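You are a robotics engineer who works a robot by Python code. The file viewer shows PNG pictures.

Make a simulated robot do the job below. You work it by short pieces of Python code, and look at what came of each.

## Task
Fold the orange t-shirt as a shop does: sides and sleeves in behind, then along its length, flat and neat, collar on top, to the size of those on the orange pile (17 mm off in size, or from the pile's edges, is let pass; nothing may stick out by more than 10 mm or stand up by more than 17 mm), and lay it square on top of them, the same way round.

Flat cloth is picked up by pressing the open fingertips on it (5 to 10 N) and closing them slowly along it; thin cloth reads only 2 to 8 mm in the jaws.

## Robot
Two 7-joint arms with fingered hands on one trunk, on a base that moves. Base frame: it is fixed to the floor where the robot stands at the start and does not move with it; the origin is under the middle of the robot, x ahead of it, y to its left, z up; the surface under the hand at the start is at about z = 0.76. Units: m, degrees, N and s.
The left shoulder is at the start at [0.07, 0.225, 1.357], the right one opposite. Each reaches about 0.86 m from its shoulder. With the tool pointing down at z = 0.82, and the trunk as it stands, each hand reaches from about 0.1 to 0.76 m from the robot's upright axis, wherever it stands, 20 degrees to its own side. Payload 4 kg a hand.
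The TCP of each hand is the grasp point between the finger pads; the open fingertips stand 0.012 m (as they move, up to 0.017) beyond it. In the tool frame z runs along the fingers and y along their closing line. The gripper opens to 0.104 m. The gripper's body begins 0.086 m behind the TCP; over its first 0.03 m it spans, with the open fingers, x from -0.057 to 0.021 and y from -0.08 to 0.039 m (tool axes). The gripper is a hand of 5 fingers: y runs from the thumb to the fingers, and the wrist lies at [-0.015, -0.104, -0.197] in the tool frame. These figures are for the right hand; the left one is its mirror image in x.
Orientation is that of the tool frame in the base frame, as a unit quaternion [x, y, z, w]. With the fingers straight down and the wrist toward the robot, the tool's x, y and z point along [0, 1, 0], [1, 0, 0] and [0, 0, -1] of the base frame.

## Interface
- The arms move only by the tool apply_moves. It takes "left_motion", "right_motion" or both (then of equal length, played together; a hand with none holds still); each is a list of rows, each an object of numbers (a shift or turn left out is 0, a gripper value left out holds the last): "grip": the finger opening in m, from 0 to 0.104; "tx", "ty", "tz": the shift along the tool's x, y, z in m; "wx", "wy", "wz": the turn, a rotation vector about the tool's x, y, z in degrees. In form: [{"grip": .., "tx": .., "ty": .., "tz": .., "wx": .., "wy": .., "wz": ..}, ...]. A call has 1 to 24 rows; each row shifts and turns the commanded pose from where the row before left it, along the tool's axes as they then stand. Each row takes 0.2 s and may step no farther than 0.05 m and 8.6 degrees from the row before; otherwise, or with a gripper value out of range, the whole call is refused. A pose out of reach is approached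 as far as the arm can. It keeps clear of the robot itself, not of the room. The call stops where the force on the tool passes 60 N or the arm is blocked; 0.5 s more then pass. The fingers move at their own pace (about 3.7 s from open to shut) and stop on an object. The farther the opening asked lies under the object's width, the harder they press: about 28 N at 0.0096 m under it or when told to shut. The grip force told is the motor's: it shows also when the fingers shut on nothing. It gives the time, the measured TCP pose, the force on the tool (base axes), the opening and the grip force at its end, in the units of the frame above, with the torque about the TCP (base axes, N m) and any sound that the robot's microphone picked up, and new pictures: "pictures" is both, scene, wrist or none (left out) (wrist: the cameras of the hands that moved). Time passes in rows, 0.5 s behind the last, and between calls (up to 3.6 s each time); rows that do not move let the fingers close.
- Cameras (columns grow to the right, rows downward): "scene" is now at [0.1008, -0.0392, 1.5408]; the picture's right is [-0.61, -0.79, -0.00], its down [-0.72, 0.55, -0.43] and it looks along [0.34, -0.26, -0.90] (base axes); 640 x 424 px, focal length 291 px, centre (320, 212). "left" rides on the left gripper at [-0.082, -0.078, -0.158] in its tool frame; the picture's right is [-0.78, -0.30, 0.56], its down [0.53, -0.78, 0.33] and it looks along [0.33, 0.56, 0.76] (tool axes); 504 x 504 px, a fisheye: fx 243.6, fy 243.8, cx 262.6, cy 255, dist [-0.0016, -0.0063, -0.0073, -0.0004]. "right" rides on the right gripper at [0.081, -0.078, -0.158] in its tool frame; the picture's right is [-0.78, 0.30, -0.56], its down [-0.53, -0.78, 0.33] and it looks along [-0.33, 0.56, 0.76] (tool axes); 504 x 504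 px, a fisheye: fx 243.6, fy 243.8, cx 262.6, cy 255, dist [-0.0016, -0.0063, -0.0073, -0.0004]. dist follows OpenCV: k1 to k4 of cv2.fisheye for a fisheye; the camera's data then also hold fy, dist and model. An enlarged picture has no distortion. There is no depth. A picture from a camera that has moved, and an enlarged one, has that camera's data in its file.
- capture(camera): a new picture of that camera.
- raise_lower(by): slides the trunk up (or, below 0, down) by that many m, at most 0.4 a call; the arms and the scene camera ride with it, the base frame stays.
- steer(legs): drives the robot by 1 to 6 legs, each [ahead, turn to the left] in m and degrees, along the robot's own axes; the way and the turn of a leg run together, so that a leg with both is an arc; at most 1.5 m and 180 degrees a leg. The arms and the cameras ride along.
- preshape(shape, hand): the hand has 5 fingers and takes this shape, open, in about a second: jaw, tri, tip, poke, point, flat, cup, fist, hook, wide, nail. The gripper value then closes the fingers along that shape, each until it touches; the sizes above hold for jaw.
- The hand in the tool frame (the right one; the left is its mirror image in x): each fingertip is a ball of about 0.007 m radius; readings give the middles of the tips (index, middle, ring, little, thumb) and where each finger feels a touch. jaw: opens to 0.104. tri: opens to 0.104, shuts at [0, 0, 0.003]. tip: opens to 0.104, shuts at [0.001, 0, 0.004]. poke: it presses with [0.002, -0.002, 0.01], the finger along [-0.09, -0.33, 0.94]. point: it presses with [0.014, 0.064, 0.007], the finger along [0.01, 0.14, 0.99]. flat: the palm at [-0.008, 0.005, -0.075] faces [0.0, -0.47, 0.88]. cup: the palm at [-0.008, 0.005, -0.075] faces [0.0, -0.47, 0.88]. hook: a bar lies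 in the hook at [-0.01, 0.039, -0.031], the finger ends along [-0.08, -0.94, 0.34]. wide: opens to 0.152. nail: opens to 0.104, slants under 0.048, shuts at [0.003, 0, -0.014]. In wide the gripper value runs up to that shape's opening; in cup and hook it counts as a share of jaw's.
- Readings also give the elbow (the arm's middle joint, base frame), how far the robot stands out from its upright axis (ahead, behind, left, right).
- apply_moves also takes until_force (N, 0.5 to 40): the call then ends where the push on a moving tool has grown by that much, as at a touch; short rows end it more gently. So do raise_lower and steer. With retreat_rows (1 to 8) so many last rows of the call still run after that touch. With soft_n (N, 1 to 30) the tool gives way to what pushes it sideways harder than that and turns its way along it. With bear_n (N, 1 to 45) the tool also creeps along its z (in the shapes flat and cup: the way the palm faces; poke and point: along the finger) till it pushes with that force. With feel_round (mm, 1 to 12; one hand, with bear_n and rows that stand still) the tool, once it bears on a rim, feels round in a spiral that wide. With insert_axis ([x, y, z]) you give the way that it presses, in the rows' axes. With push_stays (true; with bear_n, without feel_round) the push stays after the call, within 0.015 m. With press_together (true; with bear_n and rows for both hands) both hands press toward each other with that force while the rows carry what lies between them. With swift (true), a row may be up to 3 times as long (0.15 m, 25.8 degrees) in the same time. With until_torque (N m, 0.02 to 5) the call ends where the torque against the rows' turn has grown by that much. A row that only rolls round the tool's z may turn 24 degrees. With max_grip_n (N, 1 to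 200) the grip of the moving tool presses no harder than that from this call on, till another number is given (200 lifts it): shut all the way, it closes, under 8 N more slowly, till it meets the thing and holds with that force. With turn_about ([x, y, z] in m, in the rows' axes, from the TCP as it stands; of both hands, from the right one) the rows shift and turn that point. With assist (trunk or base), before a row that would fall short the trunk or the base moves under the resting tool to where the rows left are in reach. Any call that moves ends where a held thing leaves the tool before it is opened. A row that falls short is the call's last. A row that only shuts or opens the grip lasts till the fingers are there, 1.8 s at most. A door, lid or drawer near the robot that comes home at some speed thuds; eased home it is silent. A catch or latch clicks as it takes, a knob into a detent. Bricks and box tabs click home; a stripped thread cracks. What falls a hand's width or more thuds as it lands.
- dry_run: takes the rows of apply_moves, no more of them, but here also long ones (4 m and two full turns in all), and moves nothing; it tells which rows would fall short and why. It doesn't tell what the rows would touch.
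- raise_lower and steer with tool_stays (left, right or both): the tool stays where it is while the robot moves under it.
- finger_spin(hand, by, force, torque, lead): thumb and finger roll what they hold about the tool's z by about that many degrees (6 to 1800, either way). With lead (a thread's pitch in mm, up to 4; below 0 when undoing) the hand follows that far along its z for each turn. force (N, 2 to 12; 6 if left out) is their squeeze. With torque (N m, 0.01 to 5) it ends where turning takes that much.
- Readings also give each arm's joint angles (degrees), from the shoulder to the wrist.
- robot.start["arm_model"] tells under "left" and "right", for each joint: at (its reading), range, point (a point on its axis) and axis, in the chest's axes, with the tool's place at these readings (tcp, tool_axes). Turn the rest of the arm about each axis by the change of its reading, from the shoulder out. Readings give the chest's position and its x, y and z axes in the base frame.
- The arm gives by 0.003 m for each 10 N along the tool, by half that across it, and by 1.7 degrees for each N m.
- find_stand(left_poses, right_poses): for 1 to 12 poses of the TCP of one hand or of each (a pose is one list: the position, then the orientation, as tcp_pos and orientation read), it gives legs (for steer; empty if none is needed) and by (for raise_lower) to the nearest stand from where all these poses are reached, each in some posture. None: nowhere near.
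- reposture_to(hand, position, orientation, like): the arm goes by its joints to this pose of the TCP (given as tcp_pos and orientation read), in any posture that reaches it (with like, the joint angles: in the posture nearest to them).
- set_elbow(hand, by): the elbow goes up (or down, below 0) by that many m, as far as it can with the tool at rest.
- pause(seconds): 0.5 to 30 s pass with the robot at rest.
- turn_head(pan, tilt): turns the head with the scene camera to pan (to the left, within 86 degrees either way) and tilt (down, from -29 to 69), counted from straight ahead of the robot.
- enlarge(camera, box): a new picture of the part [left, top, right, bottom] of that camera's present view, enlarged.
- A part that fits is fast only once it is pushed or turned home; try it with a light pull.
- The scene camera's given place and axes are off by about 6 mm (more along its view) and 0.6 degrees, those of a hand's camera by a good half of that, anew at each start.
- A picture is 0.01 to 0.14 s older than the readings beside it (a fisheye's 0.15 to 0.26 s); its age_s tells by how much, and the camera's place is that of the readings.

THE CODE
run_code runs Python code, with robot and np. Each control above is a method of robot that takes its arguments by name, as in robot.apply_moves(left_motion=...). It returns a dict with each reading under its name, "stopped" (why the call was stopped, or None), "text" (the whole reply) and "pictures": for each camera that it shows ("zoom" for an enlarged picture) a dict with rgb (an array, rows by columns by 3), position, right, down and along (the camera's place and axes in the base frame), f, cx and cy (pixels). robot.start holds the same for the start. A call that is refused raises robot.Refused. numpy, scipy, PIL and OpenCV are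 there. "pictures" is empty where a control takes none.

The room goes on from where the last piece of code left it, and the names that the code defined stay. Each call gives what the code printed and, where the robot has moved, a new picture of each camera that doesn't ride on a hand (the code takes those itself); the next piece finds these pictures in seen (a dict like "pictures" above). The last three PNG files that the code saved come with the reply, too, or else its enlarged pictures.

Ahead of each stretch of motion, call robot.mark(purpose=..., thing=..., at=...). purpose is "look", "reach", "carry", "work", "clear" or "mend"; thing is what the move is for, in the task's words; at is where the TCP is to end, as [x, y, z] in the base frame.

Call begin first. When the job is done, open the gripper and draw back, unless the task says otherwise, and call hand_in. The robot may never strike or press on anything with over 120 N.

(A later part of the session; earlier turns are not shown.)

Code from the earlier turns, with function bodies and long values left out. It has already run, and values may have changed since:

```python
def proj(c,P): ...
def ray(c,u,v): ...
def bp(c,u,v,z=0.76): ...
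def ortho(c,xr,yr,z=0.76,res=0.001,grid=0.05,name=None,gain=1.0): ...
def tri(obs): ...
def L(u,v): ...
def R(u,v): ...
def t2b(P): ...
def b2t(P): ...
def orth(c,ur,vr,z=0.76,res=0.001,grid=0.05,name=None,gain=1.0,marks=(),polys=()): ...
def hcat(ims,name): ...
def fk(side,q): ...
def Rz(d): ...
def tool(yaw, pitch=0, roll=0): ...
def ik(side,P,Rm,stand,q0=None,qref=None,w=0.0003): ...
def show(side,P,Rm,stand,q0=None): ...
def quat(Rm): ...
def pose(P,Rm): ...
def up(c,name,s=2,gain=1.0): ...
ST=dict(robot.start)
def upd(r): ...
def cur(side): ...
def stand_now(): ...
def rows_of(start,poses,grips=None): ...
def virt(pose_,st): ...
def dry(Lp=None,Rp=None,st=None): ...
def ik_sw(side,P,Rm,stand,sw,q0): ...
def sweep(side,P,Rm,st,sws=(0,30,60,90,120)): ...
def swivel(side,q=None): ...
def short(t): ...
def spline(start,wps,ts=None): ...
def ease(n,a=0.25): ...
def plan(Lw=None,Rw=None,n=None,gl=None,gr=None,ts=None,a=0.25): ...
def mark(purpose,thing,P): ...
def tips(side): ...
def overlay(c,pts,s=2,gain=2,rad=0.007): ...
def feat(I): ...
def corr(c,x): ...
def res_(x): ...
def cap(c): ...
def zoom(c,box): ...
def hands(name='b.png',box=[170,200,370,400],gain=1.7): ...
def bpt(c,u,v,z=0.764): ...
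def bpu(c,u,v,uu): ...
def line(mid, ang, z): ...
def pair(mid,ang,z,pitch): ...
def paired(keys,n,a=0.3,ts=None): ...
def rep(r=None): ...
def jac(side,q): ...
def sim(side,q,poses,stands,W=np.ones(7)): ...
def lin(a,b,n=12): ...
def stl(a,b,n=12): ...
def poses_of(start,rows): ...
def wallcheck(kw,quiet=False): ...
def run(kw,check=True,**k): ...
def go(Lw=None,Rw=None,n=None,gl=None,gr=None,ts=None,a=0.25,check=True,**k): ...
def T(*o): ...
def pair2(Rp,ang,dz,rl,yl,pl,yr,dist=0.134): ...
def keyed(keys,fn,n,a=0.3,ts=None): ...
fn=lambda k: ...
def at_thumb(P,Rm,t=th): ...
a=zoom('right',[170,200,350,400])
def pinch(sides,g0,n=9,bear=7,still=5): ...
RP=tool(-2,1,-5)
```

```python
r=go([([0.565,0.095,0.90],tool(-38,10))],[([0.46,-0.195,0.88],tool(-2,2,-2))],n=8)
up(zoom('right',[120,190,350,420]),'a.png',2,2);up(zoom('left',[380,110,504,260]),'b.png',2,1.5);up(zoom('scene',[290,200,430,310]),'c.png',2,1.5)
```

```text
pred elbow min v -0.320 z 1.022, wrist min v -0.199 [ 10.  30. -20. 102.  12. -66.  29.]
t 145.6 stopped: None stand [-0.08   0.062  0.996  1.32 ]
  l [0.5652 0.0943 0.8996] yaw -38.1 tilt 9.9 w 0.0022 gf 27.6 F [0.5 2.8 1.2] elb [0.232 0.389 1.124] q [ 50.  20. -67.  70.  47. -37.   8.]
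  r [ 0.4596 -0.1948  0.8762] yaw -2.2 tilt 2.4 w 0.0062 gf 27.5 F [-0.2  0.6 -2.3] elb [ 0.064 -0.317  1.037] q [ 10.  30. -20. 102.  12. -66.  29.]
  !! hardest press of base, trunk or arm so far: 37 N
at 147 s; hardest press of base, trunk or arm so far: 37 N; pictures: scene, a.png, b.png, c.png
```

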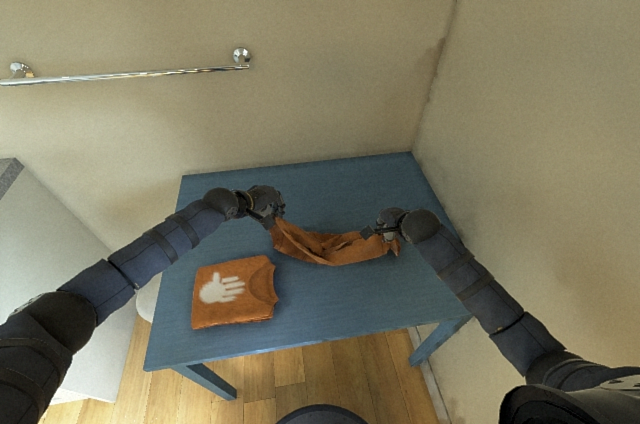

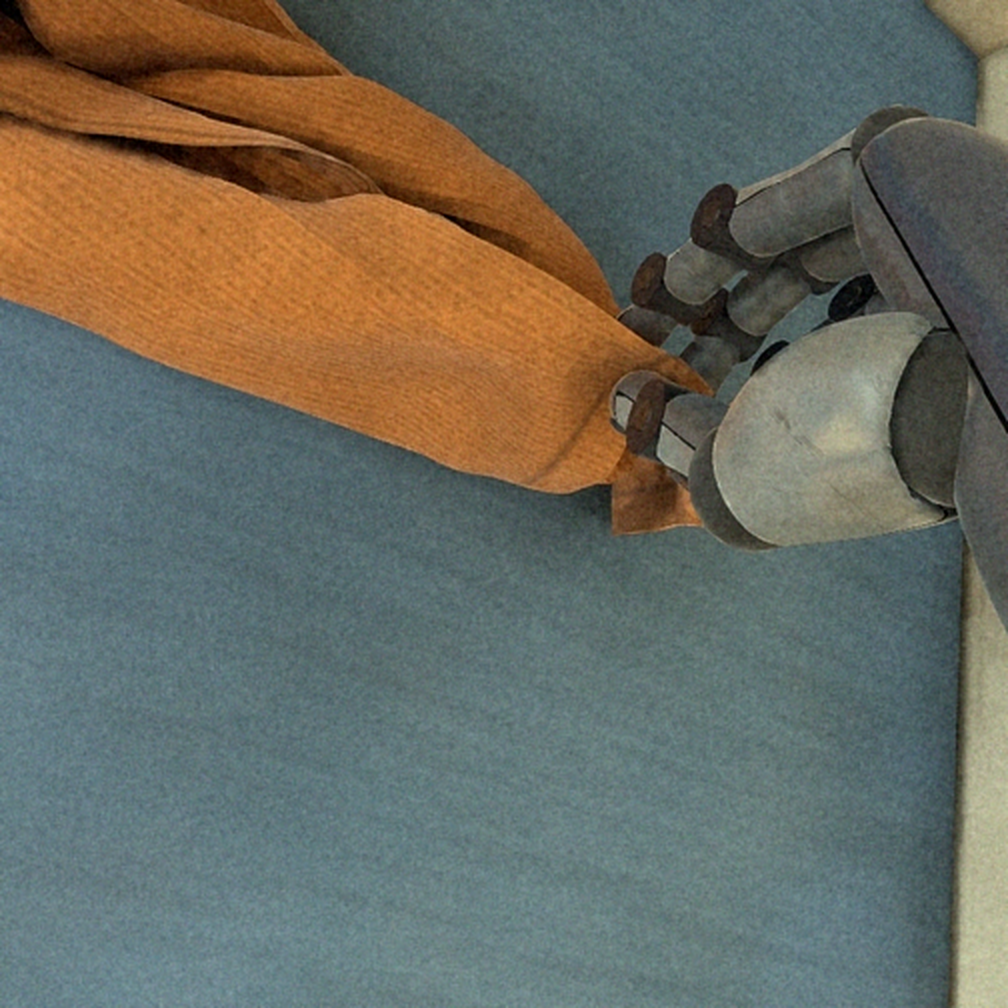

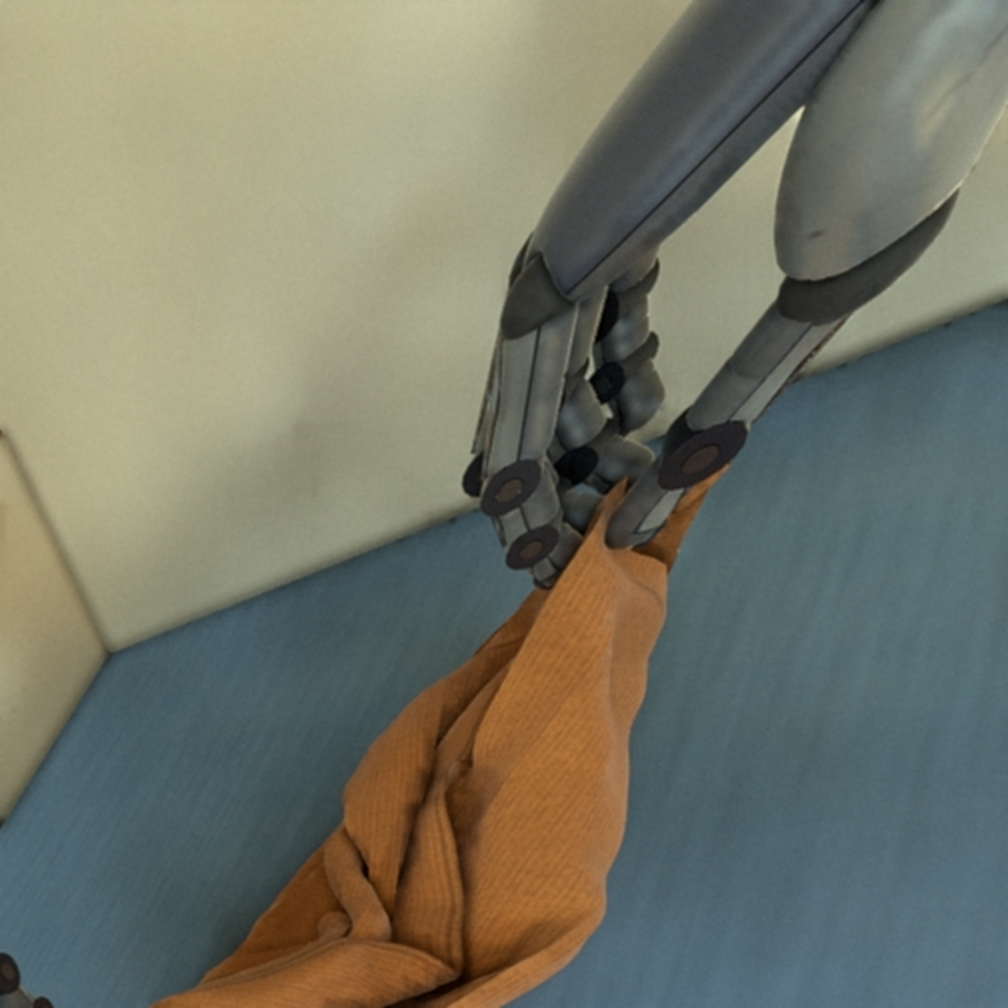

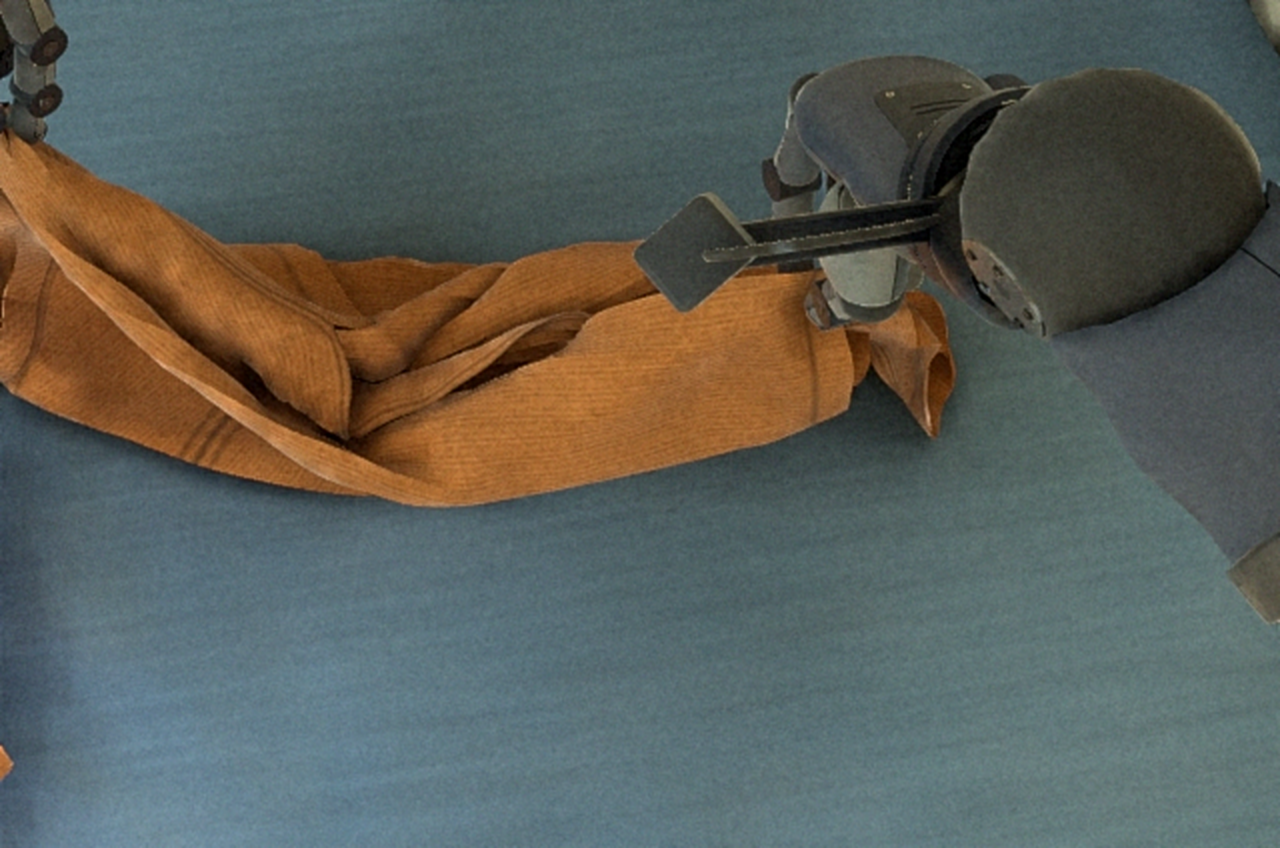

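```python
mark('mend','orange t-shirt',[0.455,-0.165,0.783])
r=go([([0.575,0.145,0.875],tool(-38,10))],[([0.455,-0.165,0.783],tool(-8,2,-2))],n=8)
r=robot.apply_moves(right_motion=[dict(grip=0.034)]);rep(r)
r=go(None,[([0.455,-0.17,0.825],tool(-8,2,-2))],n=4)
a=zoom('right',[130,190,350,420]);up(a,'a.png',2,2);bb=zoom('left',[380,110,504,260]);up(bb,'b.png',2,1.5);c=zoom('scene',[290,200,430,310]);up(c,'c.png',2,1.5)
```

```text
pred elbow min v -0.315 z 1.012, wrist min v -0.198 [  7.  20. -23.  88.  -3. -55.  37.]
t 149.1 stopped: None stand [-0.08   0.062  1.001  1.32 ]
  l [0.5756 0.1453 0.875 ] yaw -38.0 tilt 10.1 w 0.0022 gf 28.0 F [-0.3  0.8  0.1] elb [0.225 0.408 1.125] q [ 50.  24. -67.  65.  56. -31.  -2.]
  r [ 0.4548 -0.165   0.7831] yaw -7.5 tilt 2.7 w 0.0062 gf 28.0 F [-0.5 -0.7  2.2] elb [ 0.054 -0.267  1.013] q [  7.  20. -23.  88.  -2. -55.  37.]
  !! hardest press of base, trunk or arm so far: 37 N
t 150.4 stopped: None stand [-0.08   0.062  1.001  1.32 ]
  l [0.5755 0.145  0.8751] yaw -38.0 tilt 10.1 w 0.0022 gf 28.1 F [-0.2  1.   0.2] elb [0.225 0.408 1.125] q [ 50.  24. -67.  65.  56. -31.  -2.]
  r [ 0.4547 -0.1653  0.7828] yaw -7.4 tilt 2.8 w 0.0336 gf 0.0 F [-0.7 -0.8  1.6] elb [ 0.054 -0.267  1.013] q [  7.  20. -23.  88.  -2. -55.  37.]
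  !! hardest press of base, trunk or arm so far: 37 N
  pred elbow min v -0.278 z 1.014, wrist min v -0.163 [  8.  22. -22.  95.   0. -62.  36.]
t 151.6 stopped: None stand [-0.08   0.062  1.001  1.32 ]
  l [0.5756 0.1452 0.8751] yaw -38.0 tilt 10.1 w 0.0022 gf 27.5 F [-0.2  1.   0.2] elb [0.225 0.408 1.125] q [ 50.  24. -67.  65.  56. -31.  -2.]
  r [ 0.4547 -0.1696  0.8249] yaw -8.5 tilt 2.7 w 0.0336 gf 0.1 F [-1.  -0.2 -1.2] elb [ 0.054 -0.276  1.016] q [  7.  22. -22.  95.  -0. -62.  36.]
  !! hardest press of base, trunk or arm so far: 37 N
at 152 s; hardest press of base, trunk or arm so far: 37 N; pictures: scene, a.png, b.png, c.png
```

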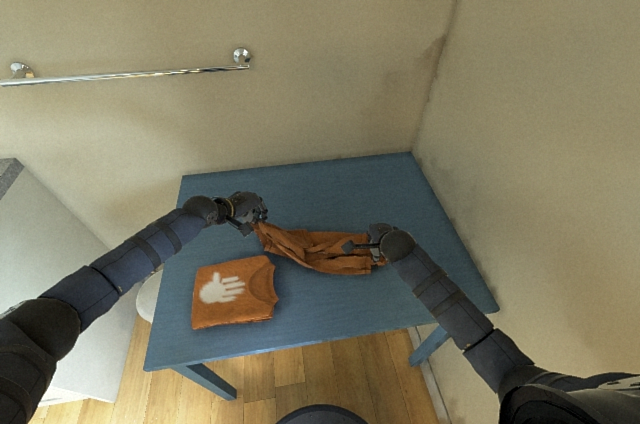

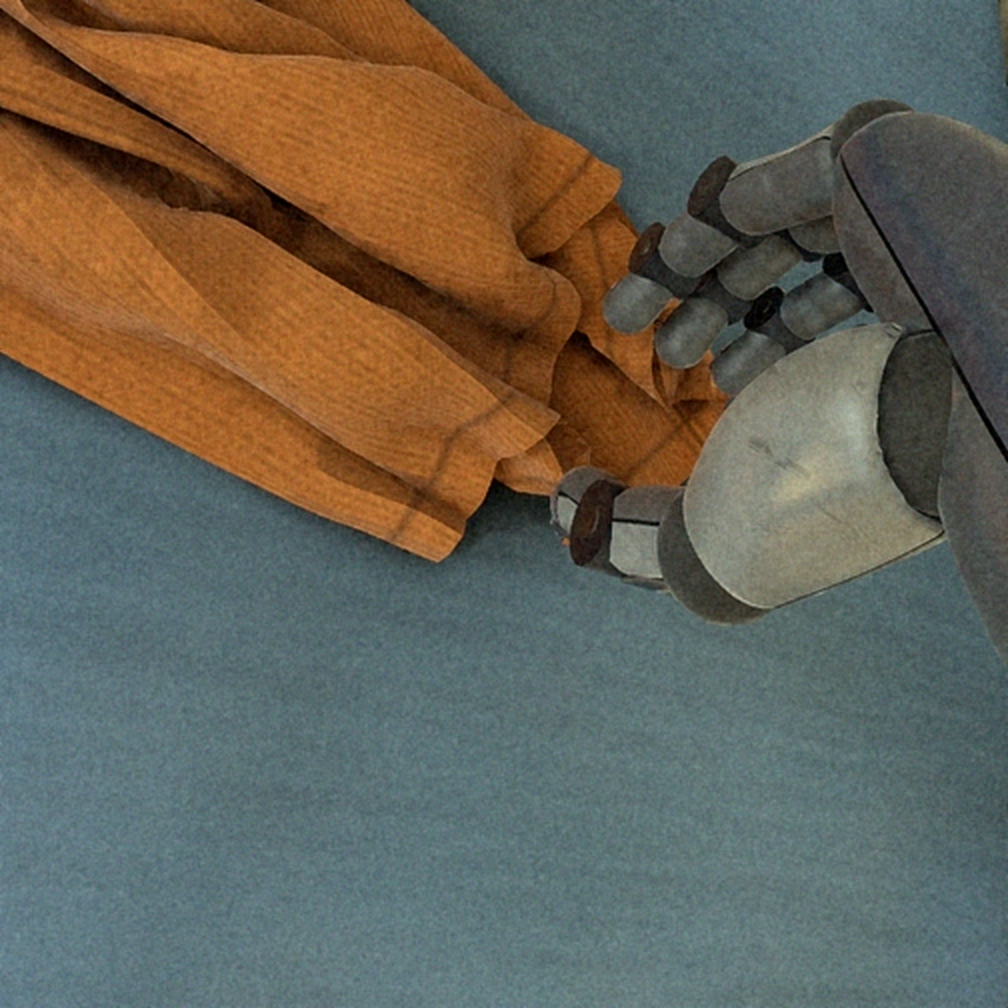

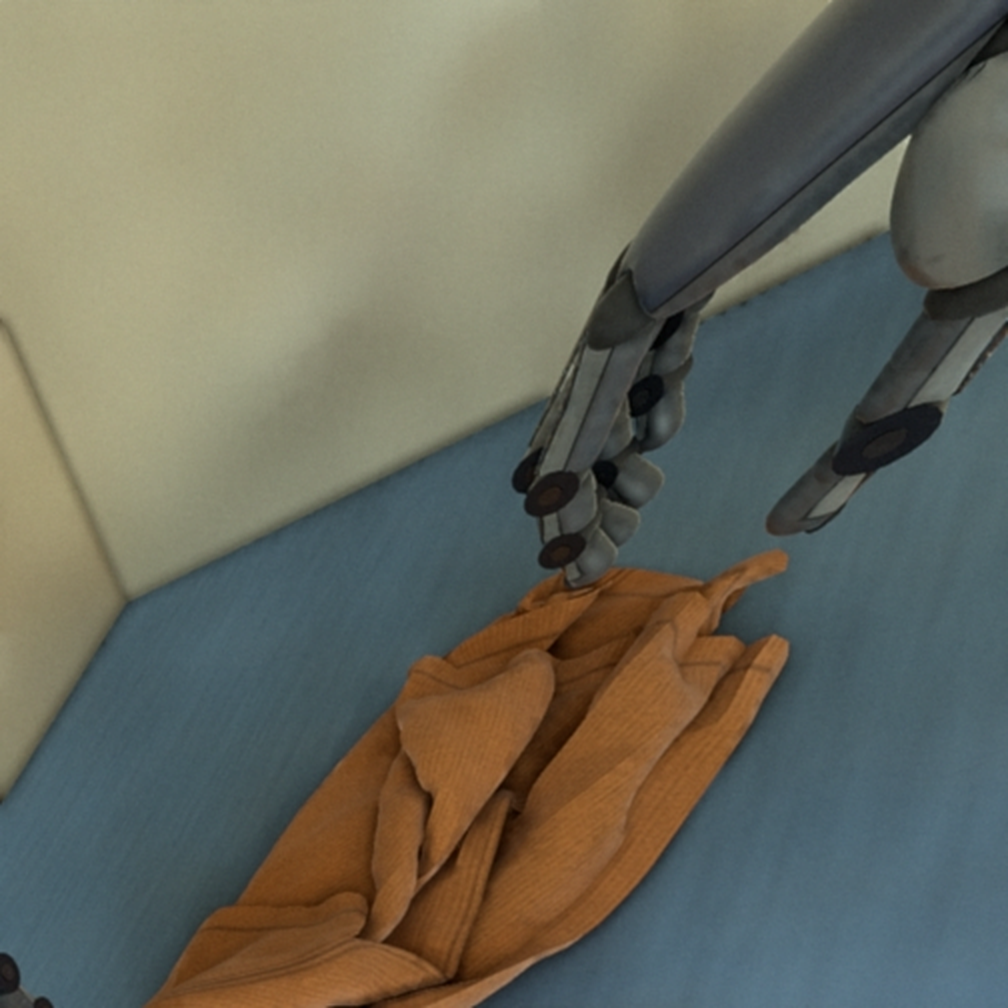

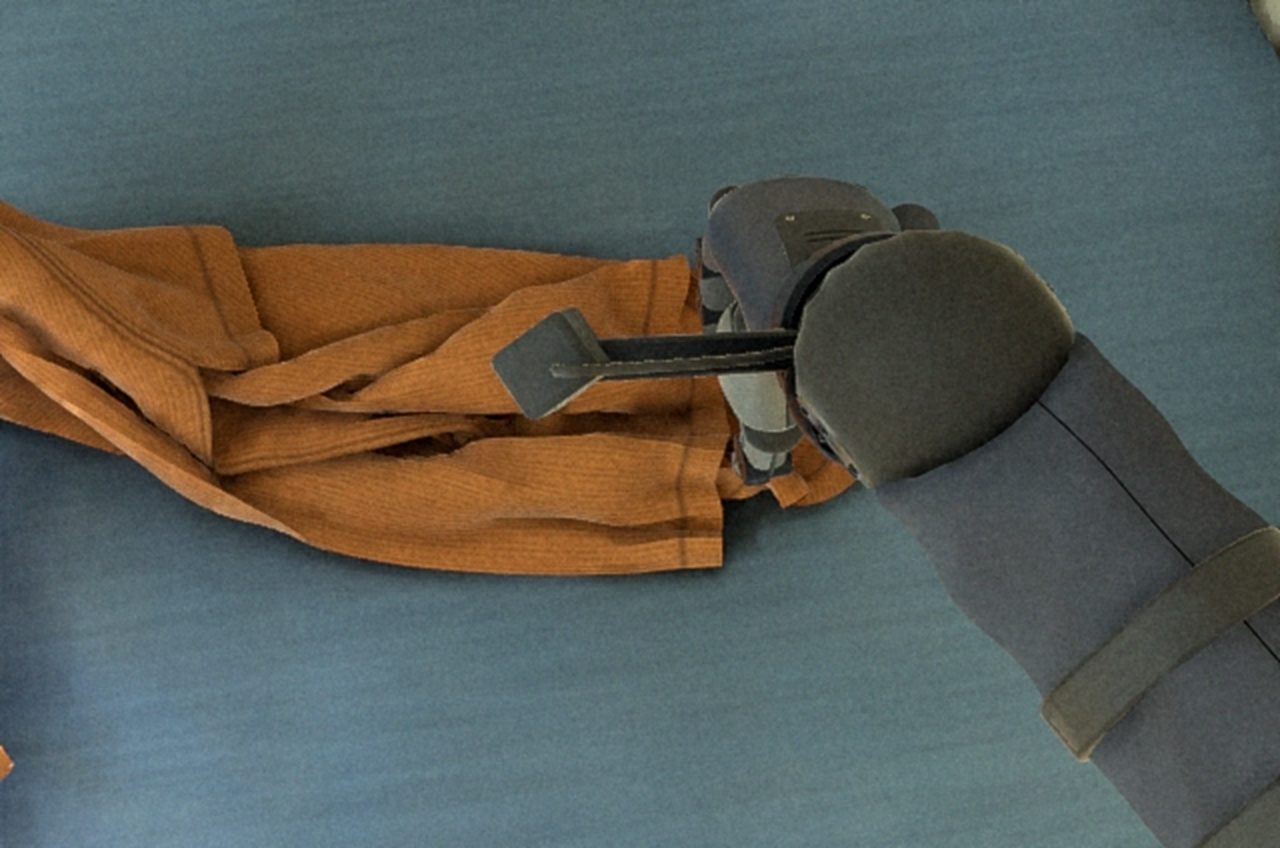

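```python
a=zoom('right',[195,245,285,335]);up(a,'a.png',2,2.2)
bb=zoom('left',[440,160,500,220]);up(bb,'b.png',2,1.6)
c=zoom('scene',[335,240,400,283]);up(c,'c.png',2,1.7)
```

```text
at 152 s; hardest press of base, trunk or arm so far: 37 N; pictures: a.png, b.png, c.png
```

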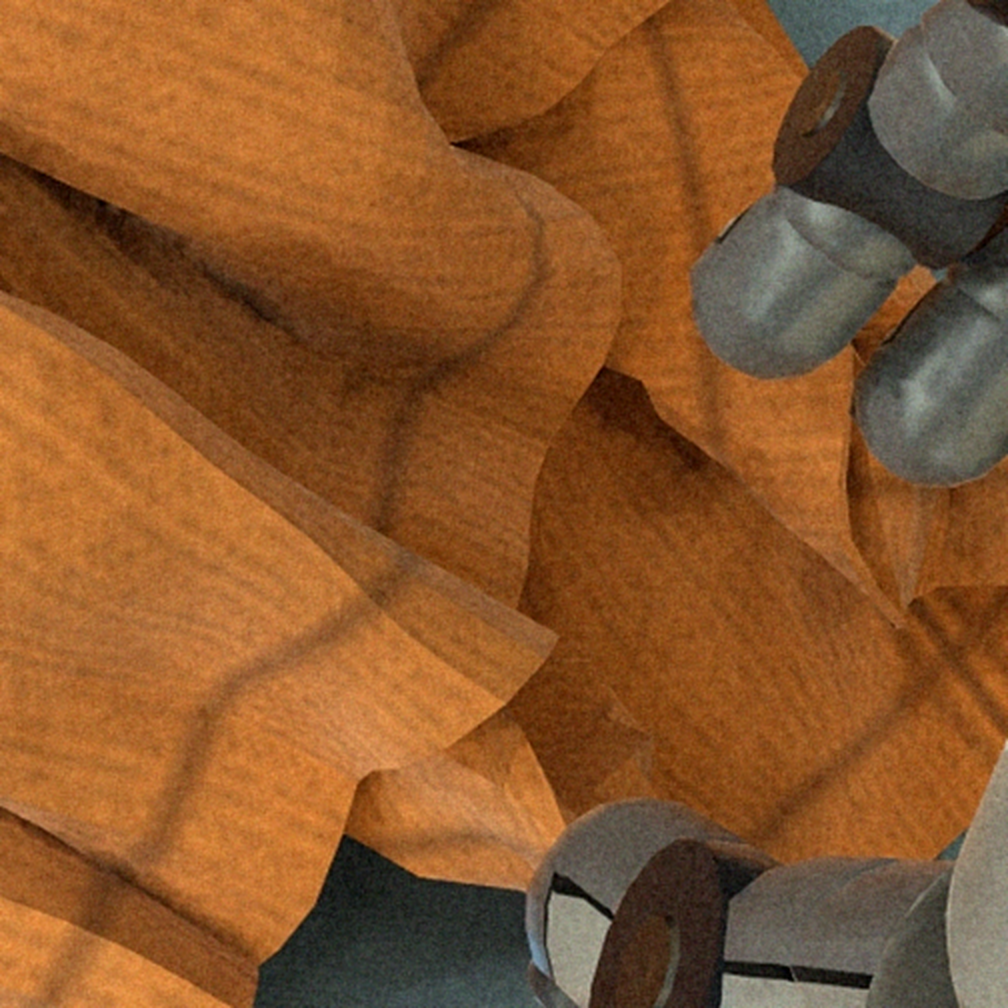

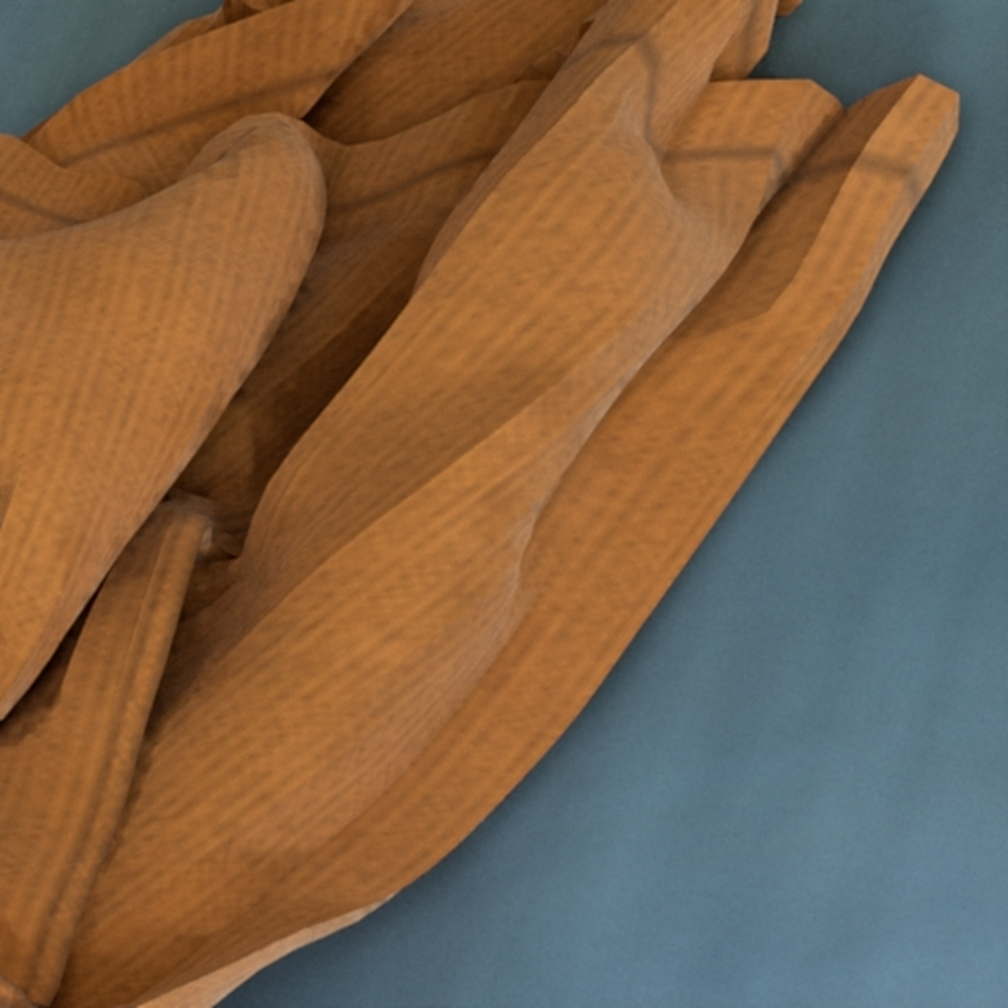

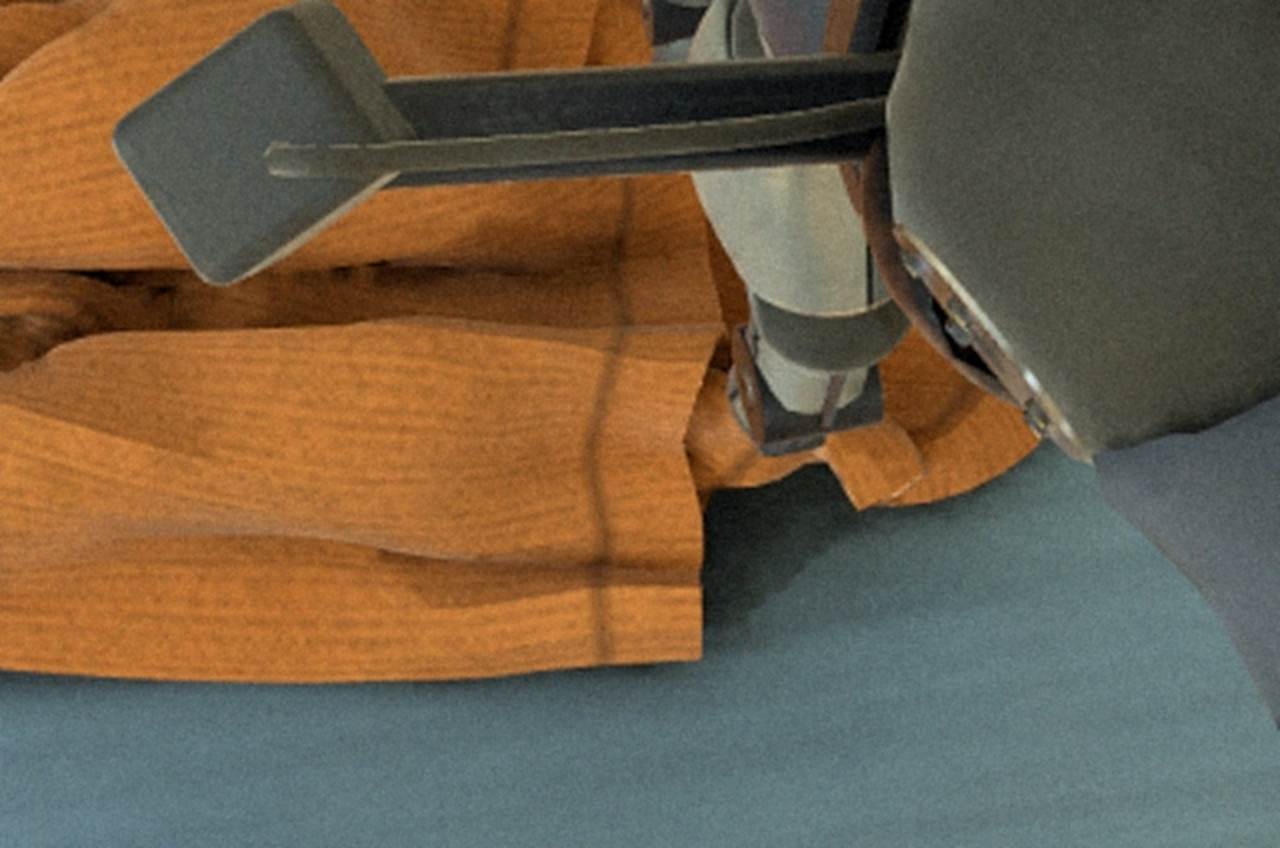

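```python
import inspect
print(stand_now())
for s in ('left','right'):
    P,R=cur(s); print(s,P,R)
s_=cap('scene'); r_=cap('right'); l_=cap('left')
up(s_,'a.png',2,1.0); up(r_,'b.png',2,1.0); up(l_,'c.png',2,1.0)
```

```text
(np.float64(-0.07979206664144024), np.float64(0.06236430149603185), np.float64(1.0012159000244267), np.float64(1.3202))
left [0.5756 0.1452 0.8751] [[ 0.6142  0.7763  0.1419]
 [ 0.7891 -0.6054 -0.1038]
 [ 0.0053  0.1757 -0.9844]]
right [ 0.4547 -0.1696  0.8249] [[ 0.1484  0.9885  0.0292]
 [ 0.9884 -0.1473 -0.0369]
 [-0.0321  0.0344 -0.9989]]
at 152 s; hardest press of base, trunk or arm so far: 37 N; pictures: a.png, b.png, c.png
```

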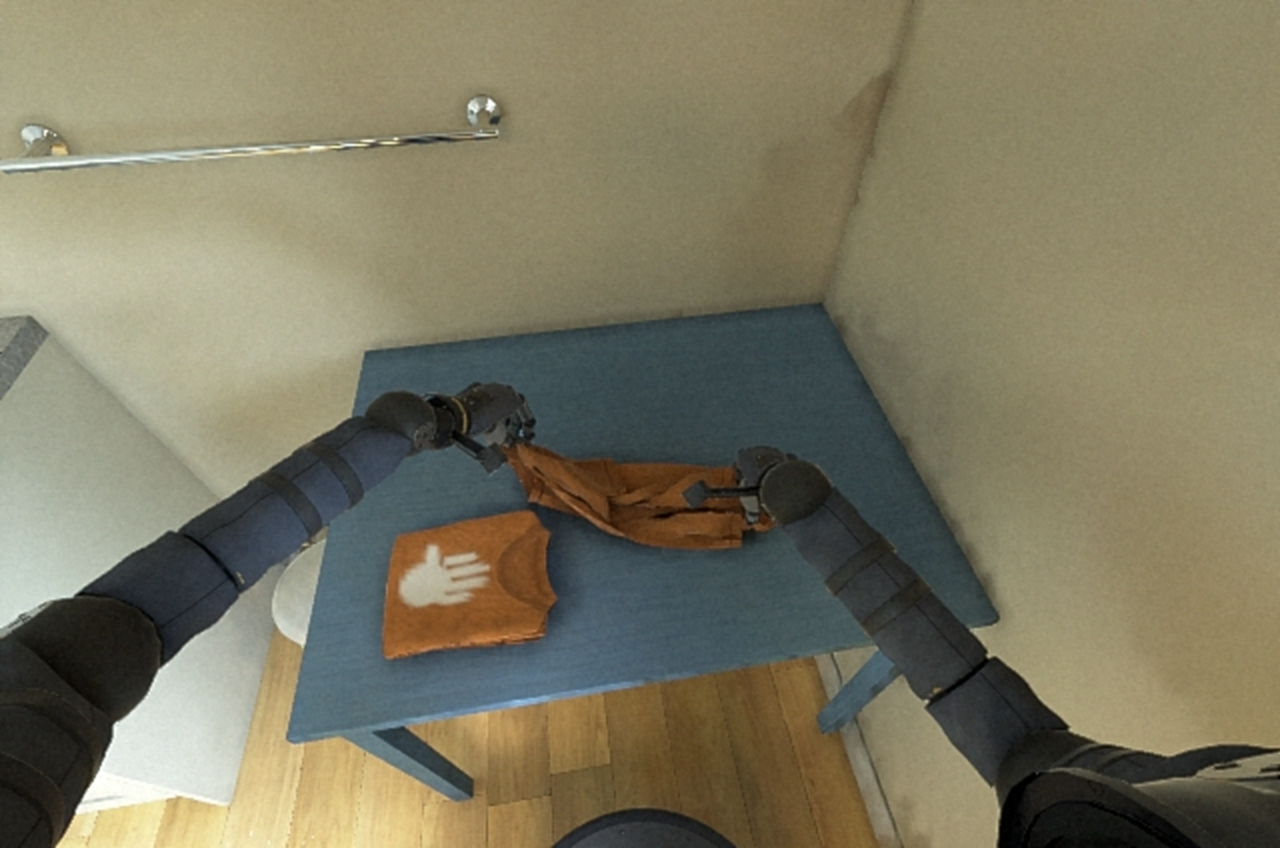

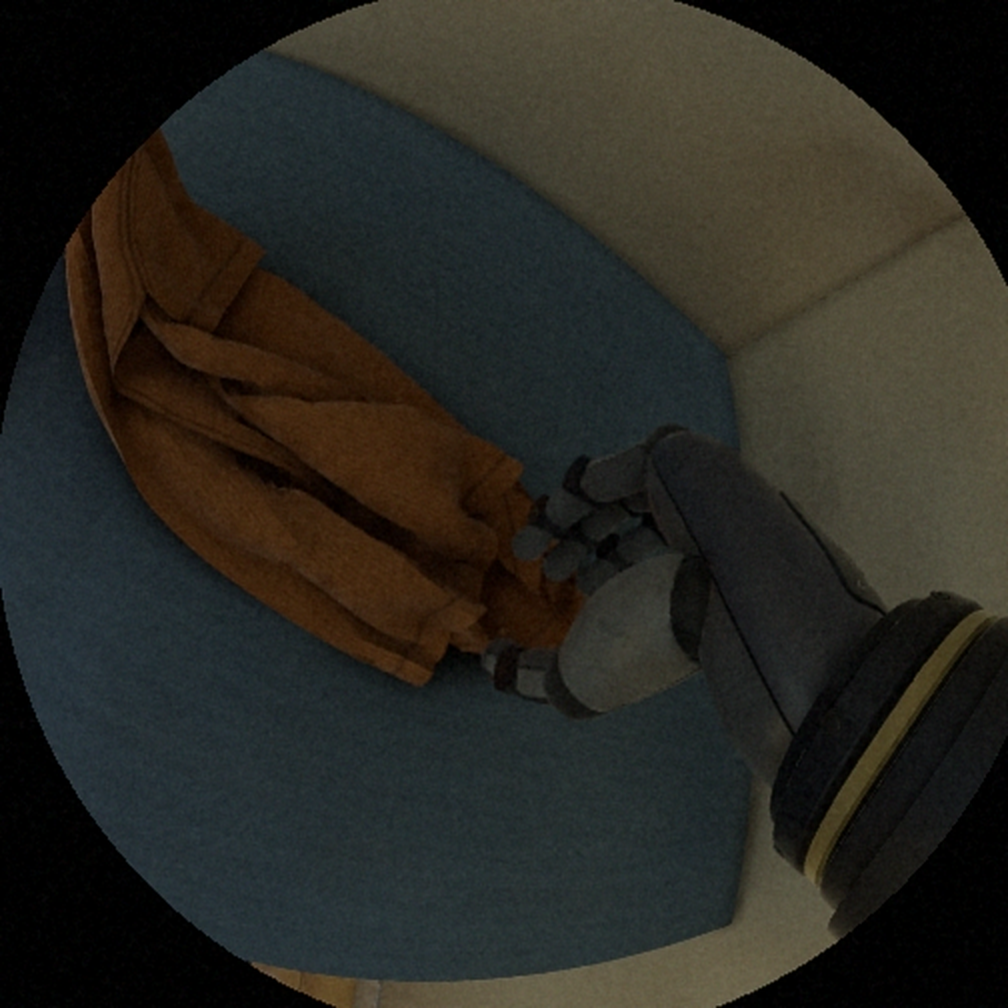

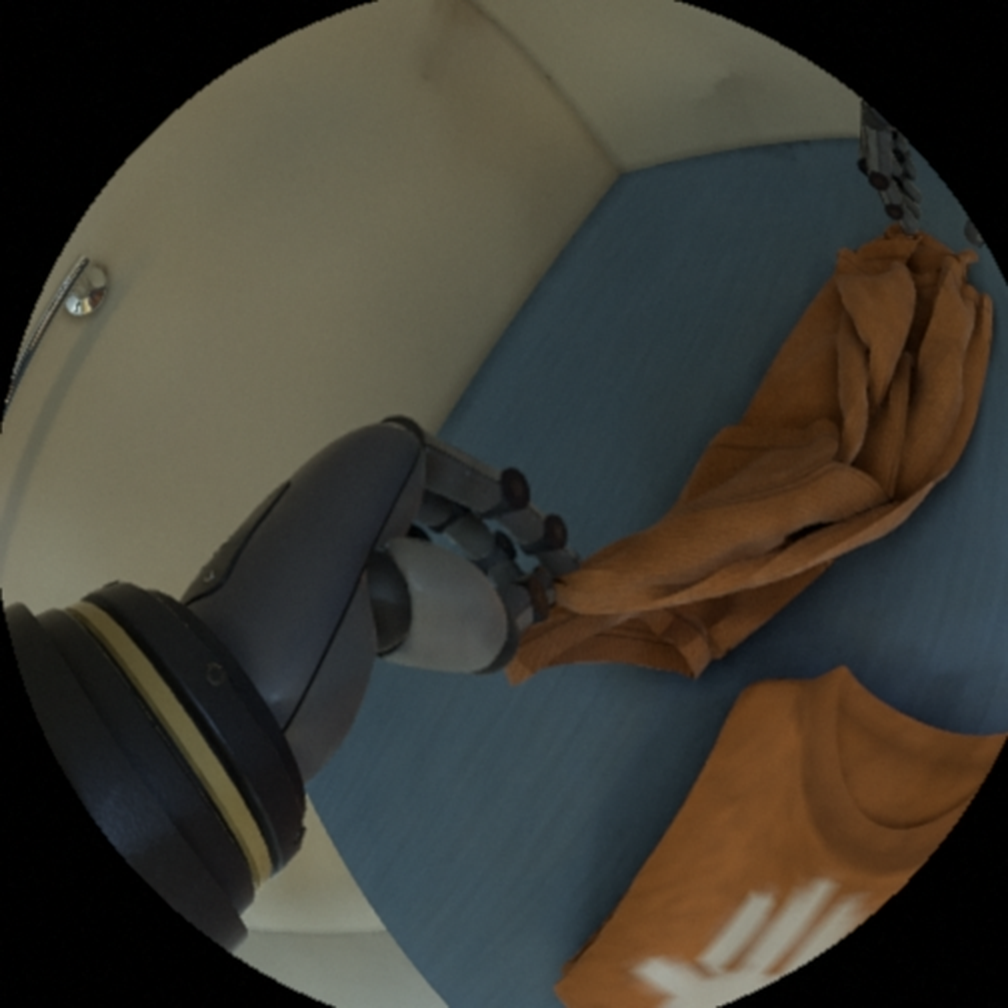

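```python
a=zoom('right',[170,200,310,350]); c=zoom('scene',[300,215,400,290]); a2=zoom('right',[25,60,305,350])
print(a['rgb'].shape,c['rgb'].shape,a2['rgb'].shape)
up(a,'a.png',2,2.0); up(c,'b.png',2,1.4); up(a2,'c.png',3,2.0)
```

```text
(504, 504, 3) (424, 640, 3) (504, 504, 3)
at 152 s; hardest press of base, trunk or arm so far: 37 N; pictures: a.png, b.png, c.png
```

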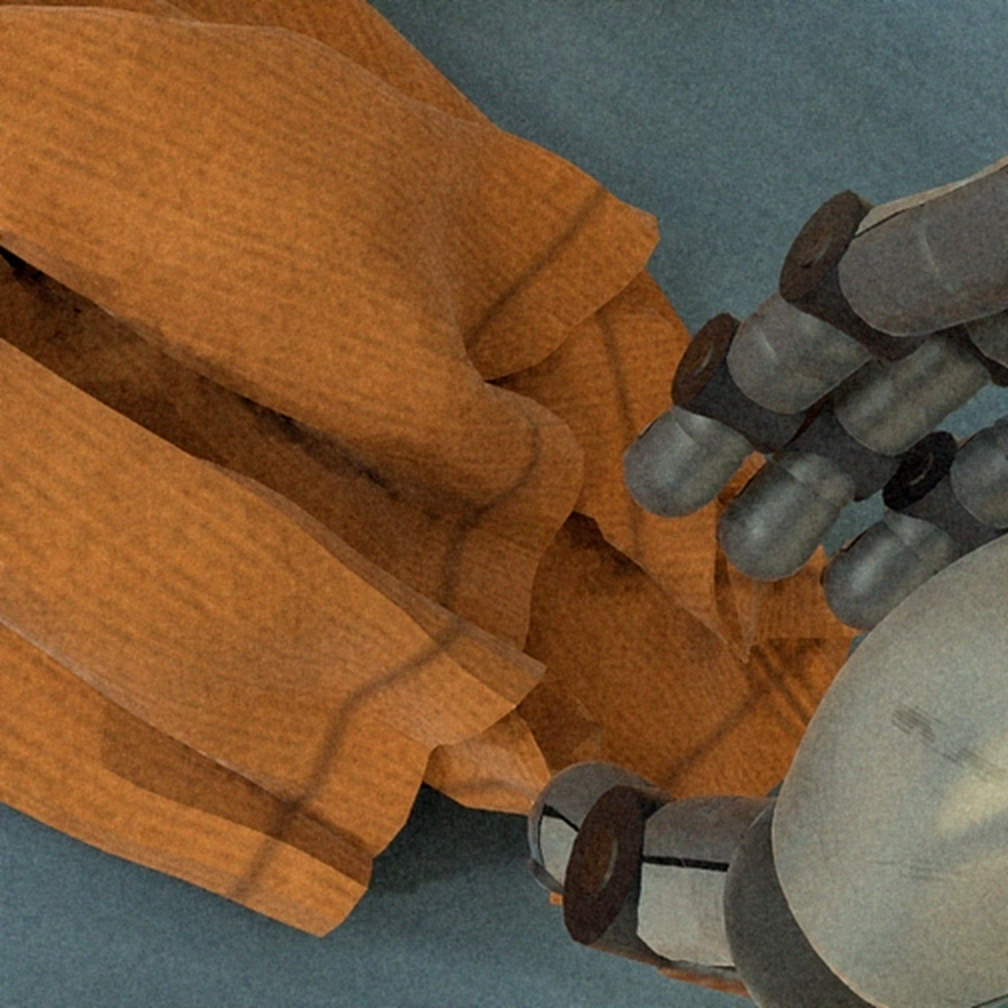

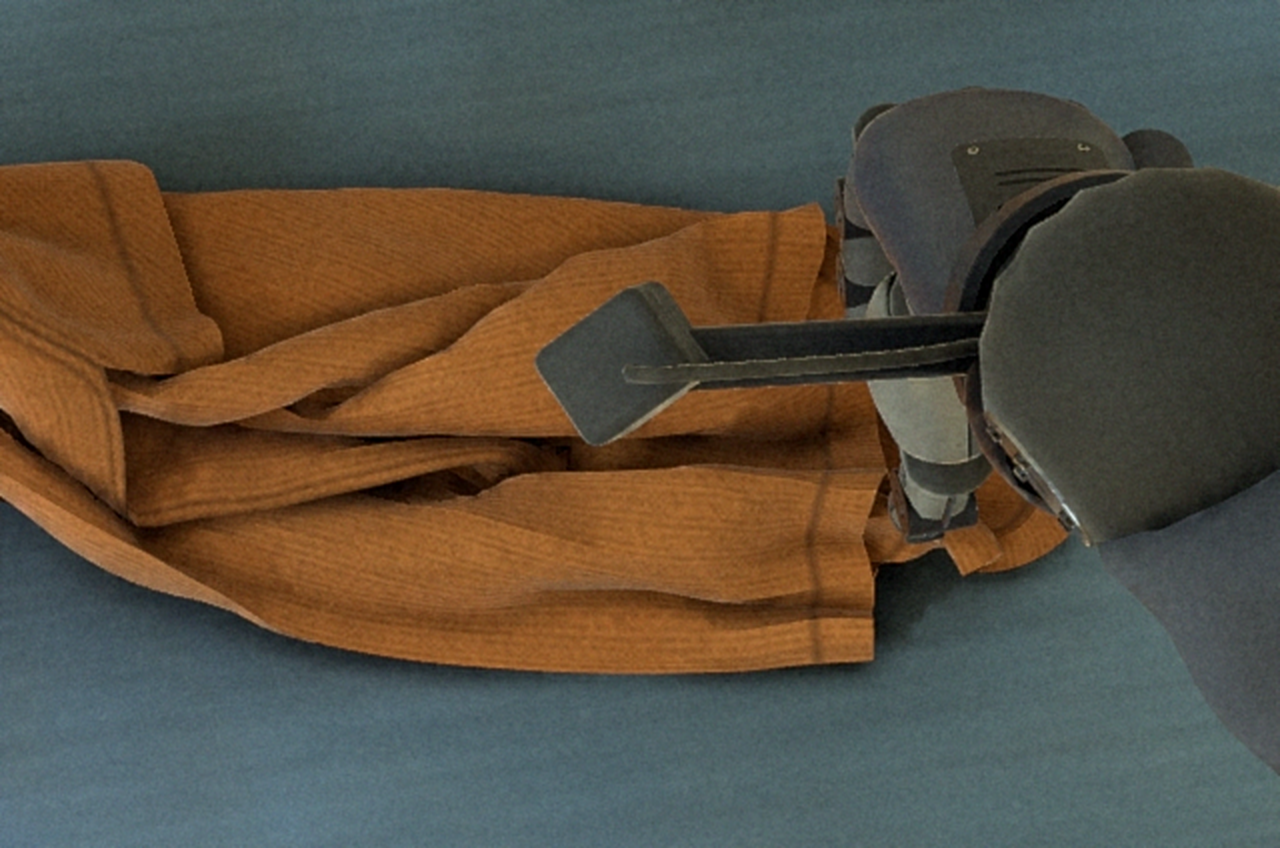

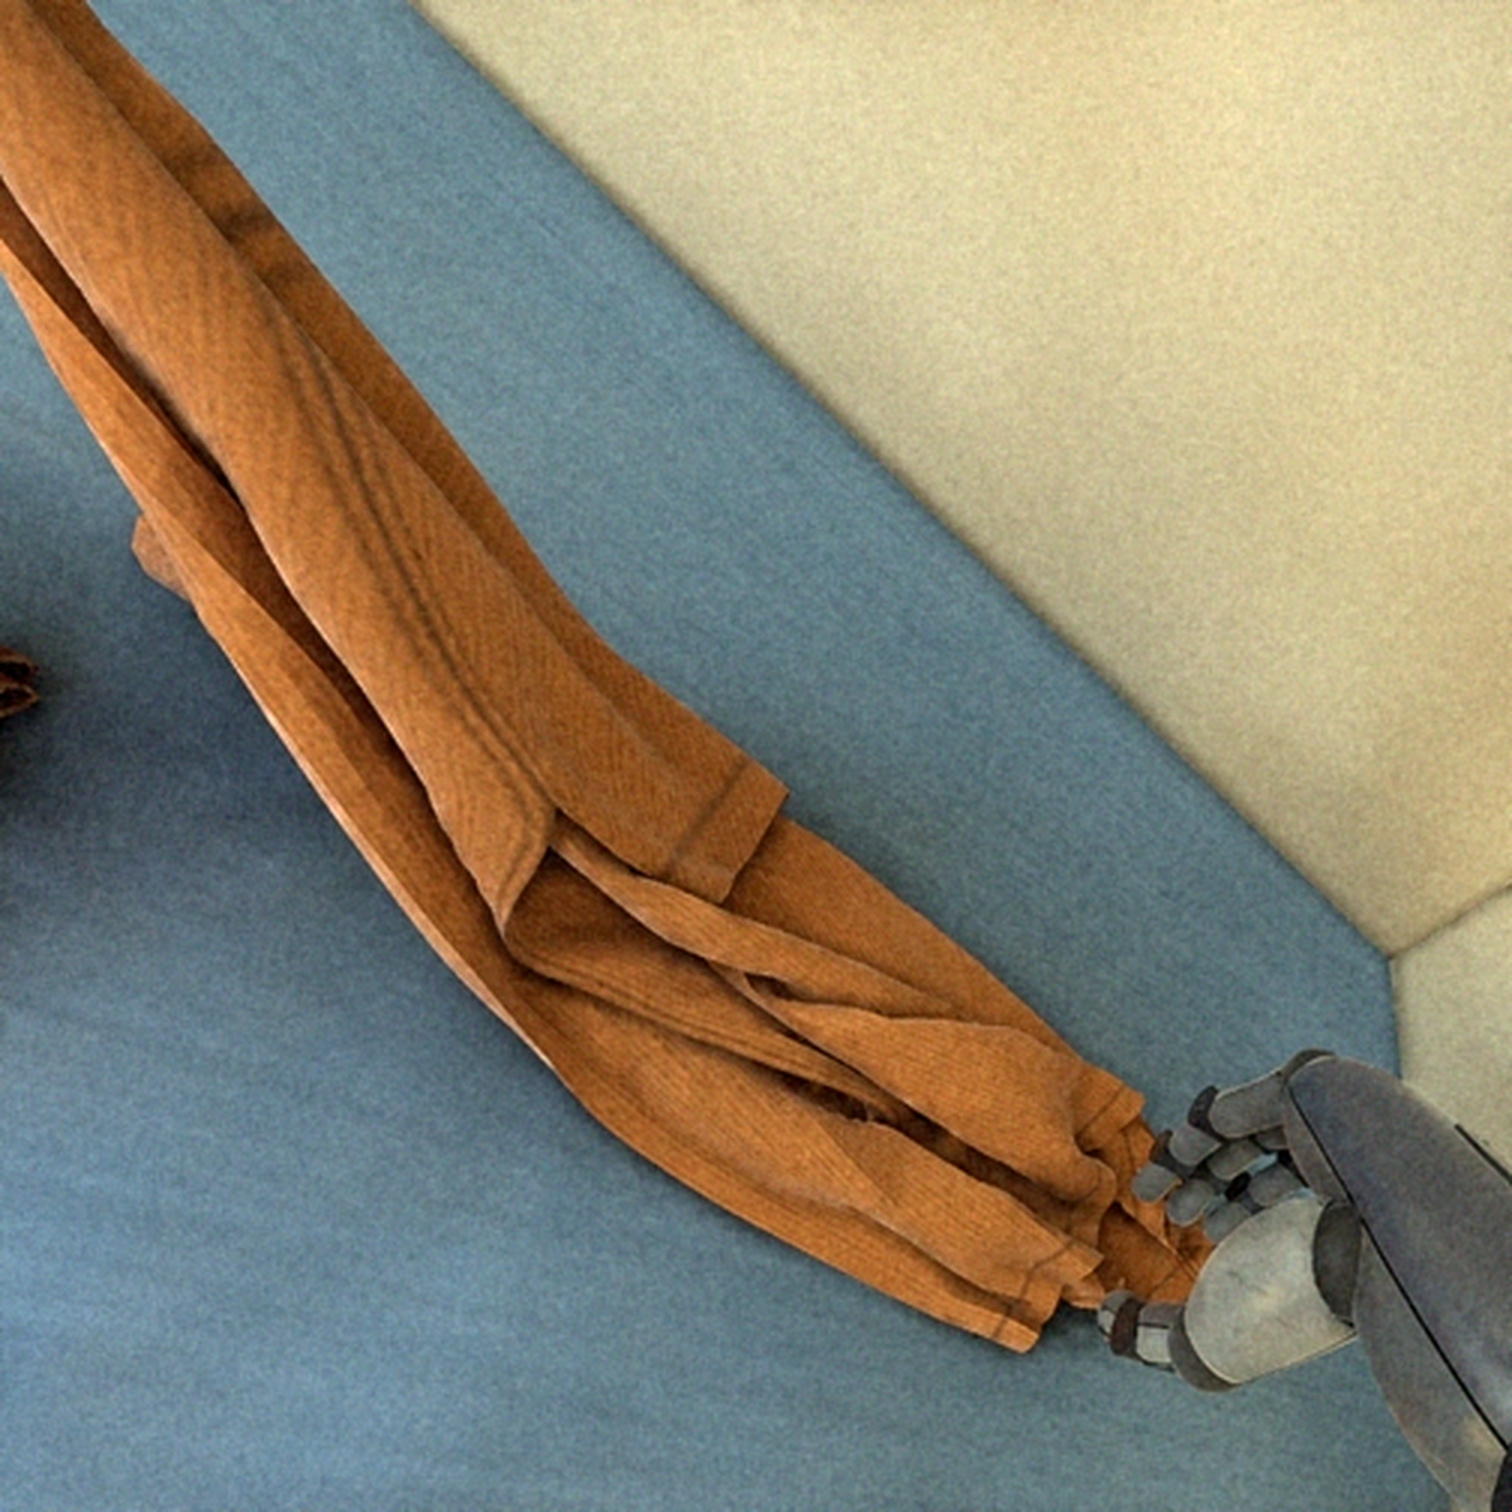

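```python
print('crest end',T((a,545/2,667/2),(c,885/2,467/2)))
print('crest stitch',T((a,460/2,622/2),(c,826/2,472/2)))
print('near fold end',T((a,322/2,937/2),(c,873/2,660/2)))
print('2nd ridge end',T((a,370/2,880/2),(c,872/2,618/2)))
print('valley',T((a,432/2,748/2),(c,866/2,535/2)))
print('back roll',T((a,582/2,460/2),(c,873/2,400/2)))
print('far corner',T((a,657/2,215/2),(c,822/2,205/2)))
print('stitch back flat',T((a,447/2,585/2),(c,829/2,445/2)))
print(tips('right'))
bb=zoom('left',[400,95,500,195]); up(bb,'a.png',2,1.6)
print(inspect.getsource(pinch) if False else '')
```

```text
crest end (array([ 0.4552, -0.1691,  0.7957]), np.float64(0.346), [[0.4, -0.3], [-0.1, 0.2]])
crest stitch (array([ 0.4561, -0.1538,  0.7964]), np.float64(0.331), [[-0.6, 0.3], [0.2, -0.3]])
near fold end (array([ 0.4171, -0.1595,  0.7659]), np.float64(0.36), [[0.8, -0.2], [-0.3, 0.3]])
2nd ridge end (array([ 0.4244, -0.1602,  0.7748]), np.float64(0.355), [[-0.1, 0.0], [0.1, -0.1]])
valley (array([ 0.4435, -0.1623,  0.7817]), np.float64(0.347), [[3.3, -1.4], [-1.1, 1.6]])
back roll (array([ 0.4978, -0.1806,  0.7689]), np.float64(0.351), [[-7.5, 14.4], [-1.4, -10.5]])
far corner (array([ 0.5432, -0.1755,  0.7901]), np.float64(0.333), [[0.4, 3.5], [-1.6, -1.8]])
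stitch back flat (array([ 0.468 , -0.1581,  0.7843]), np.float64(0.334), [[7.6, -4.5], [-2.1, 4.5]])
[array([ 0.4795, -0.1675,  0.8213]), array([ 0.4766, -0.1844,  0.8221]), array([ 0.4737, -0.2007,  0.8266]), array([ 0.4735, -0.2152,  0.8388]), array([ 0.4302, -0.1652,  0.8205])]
at 152 s; hardest press of base, trunk or arm so far: 37 N; pictures: a.png
```

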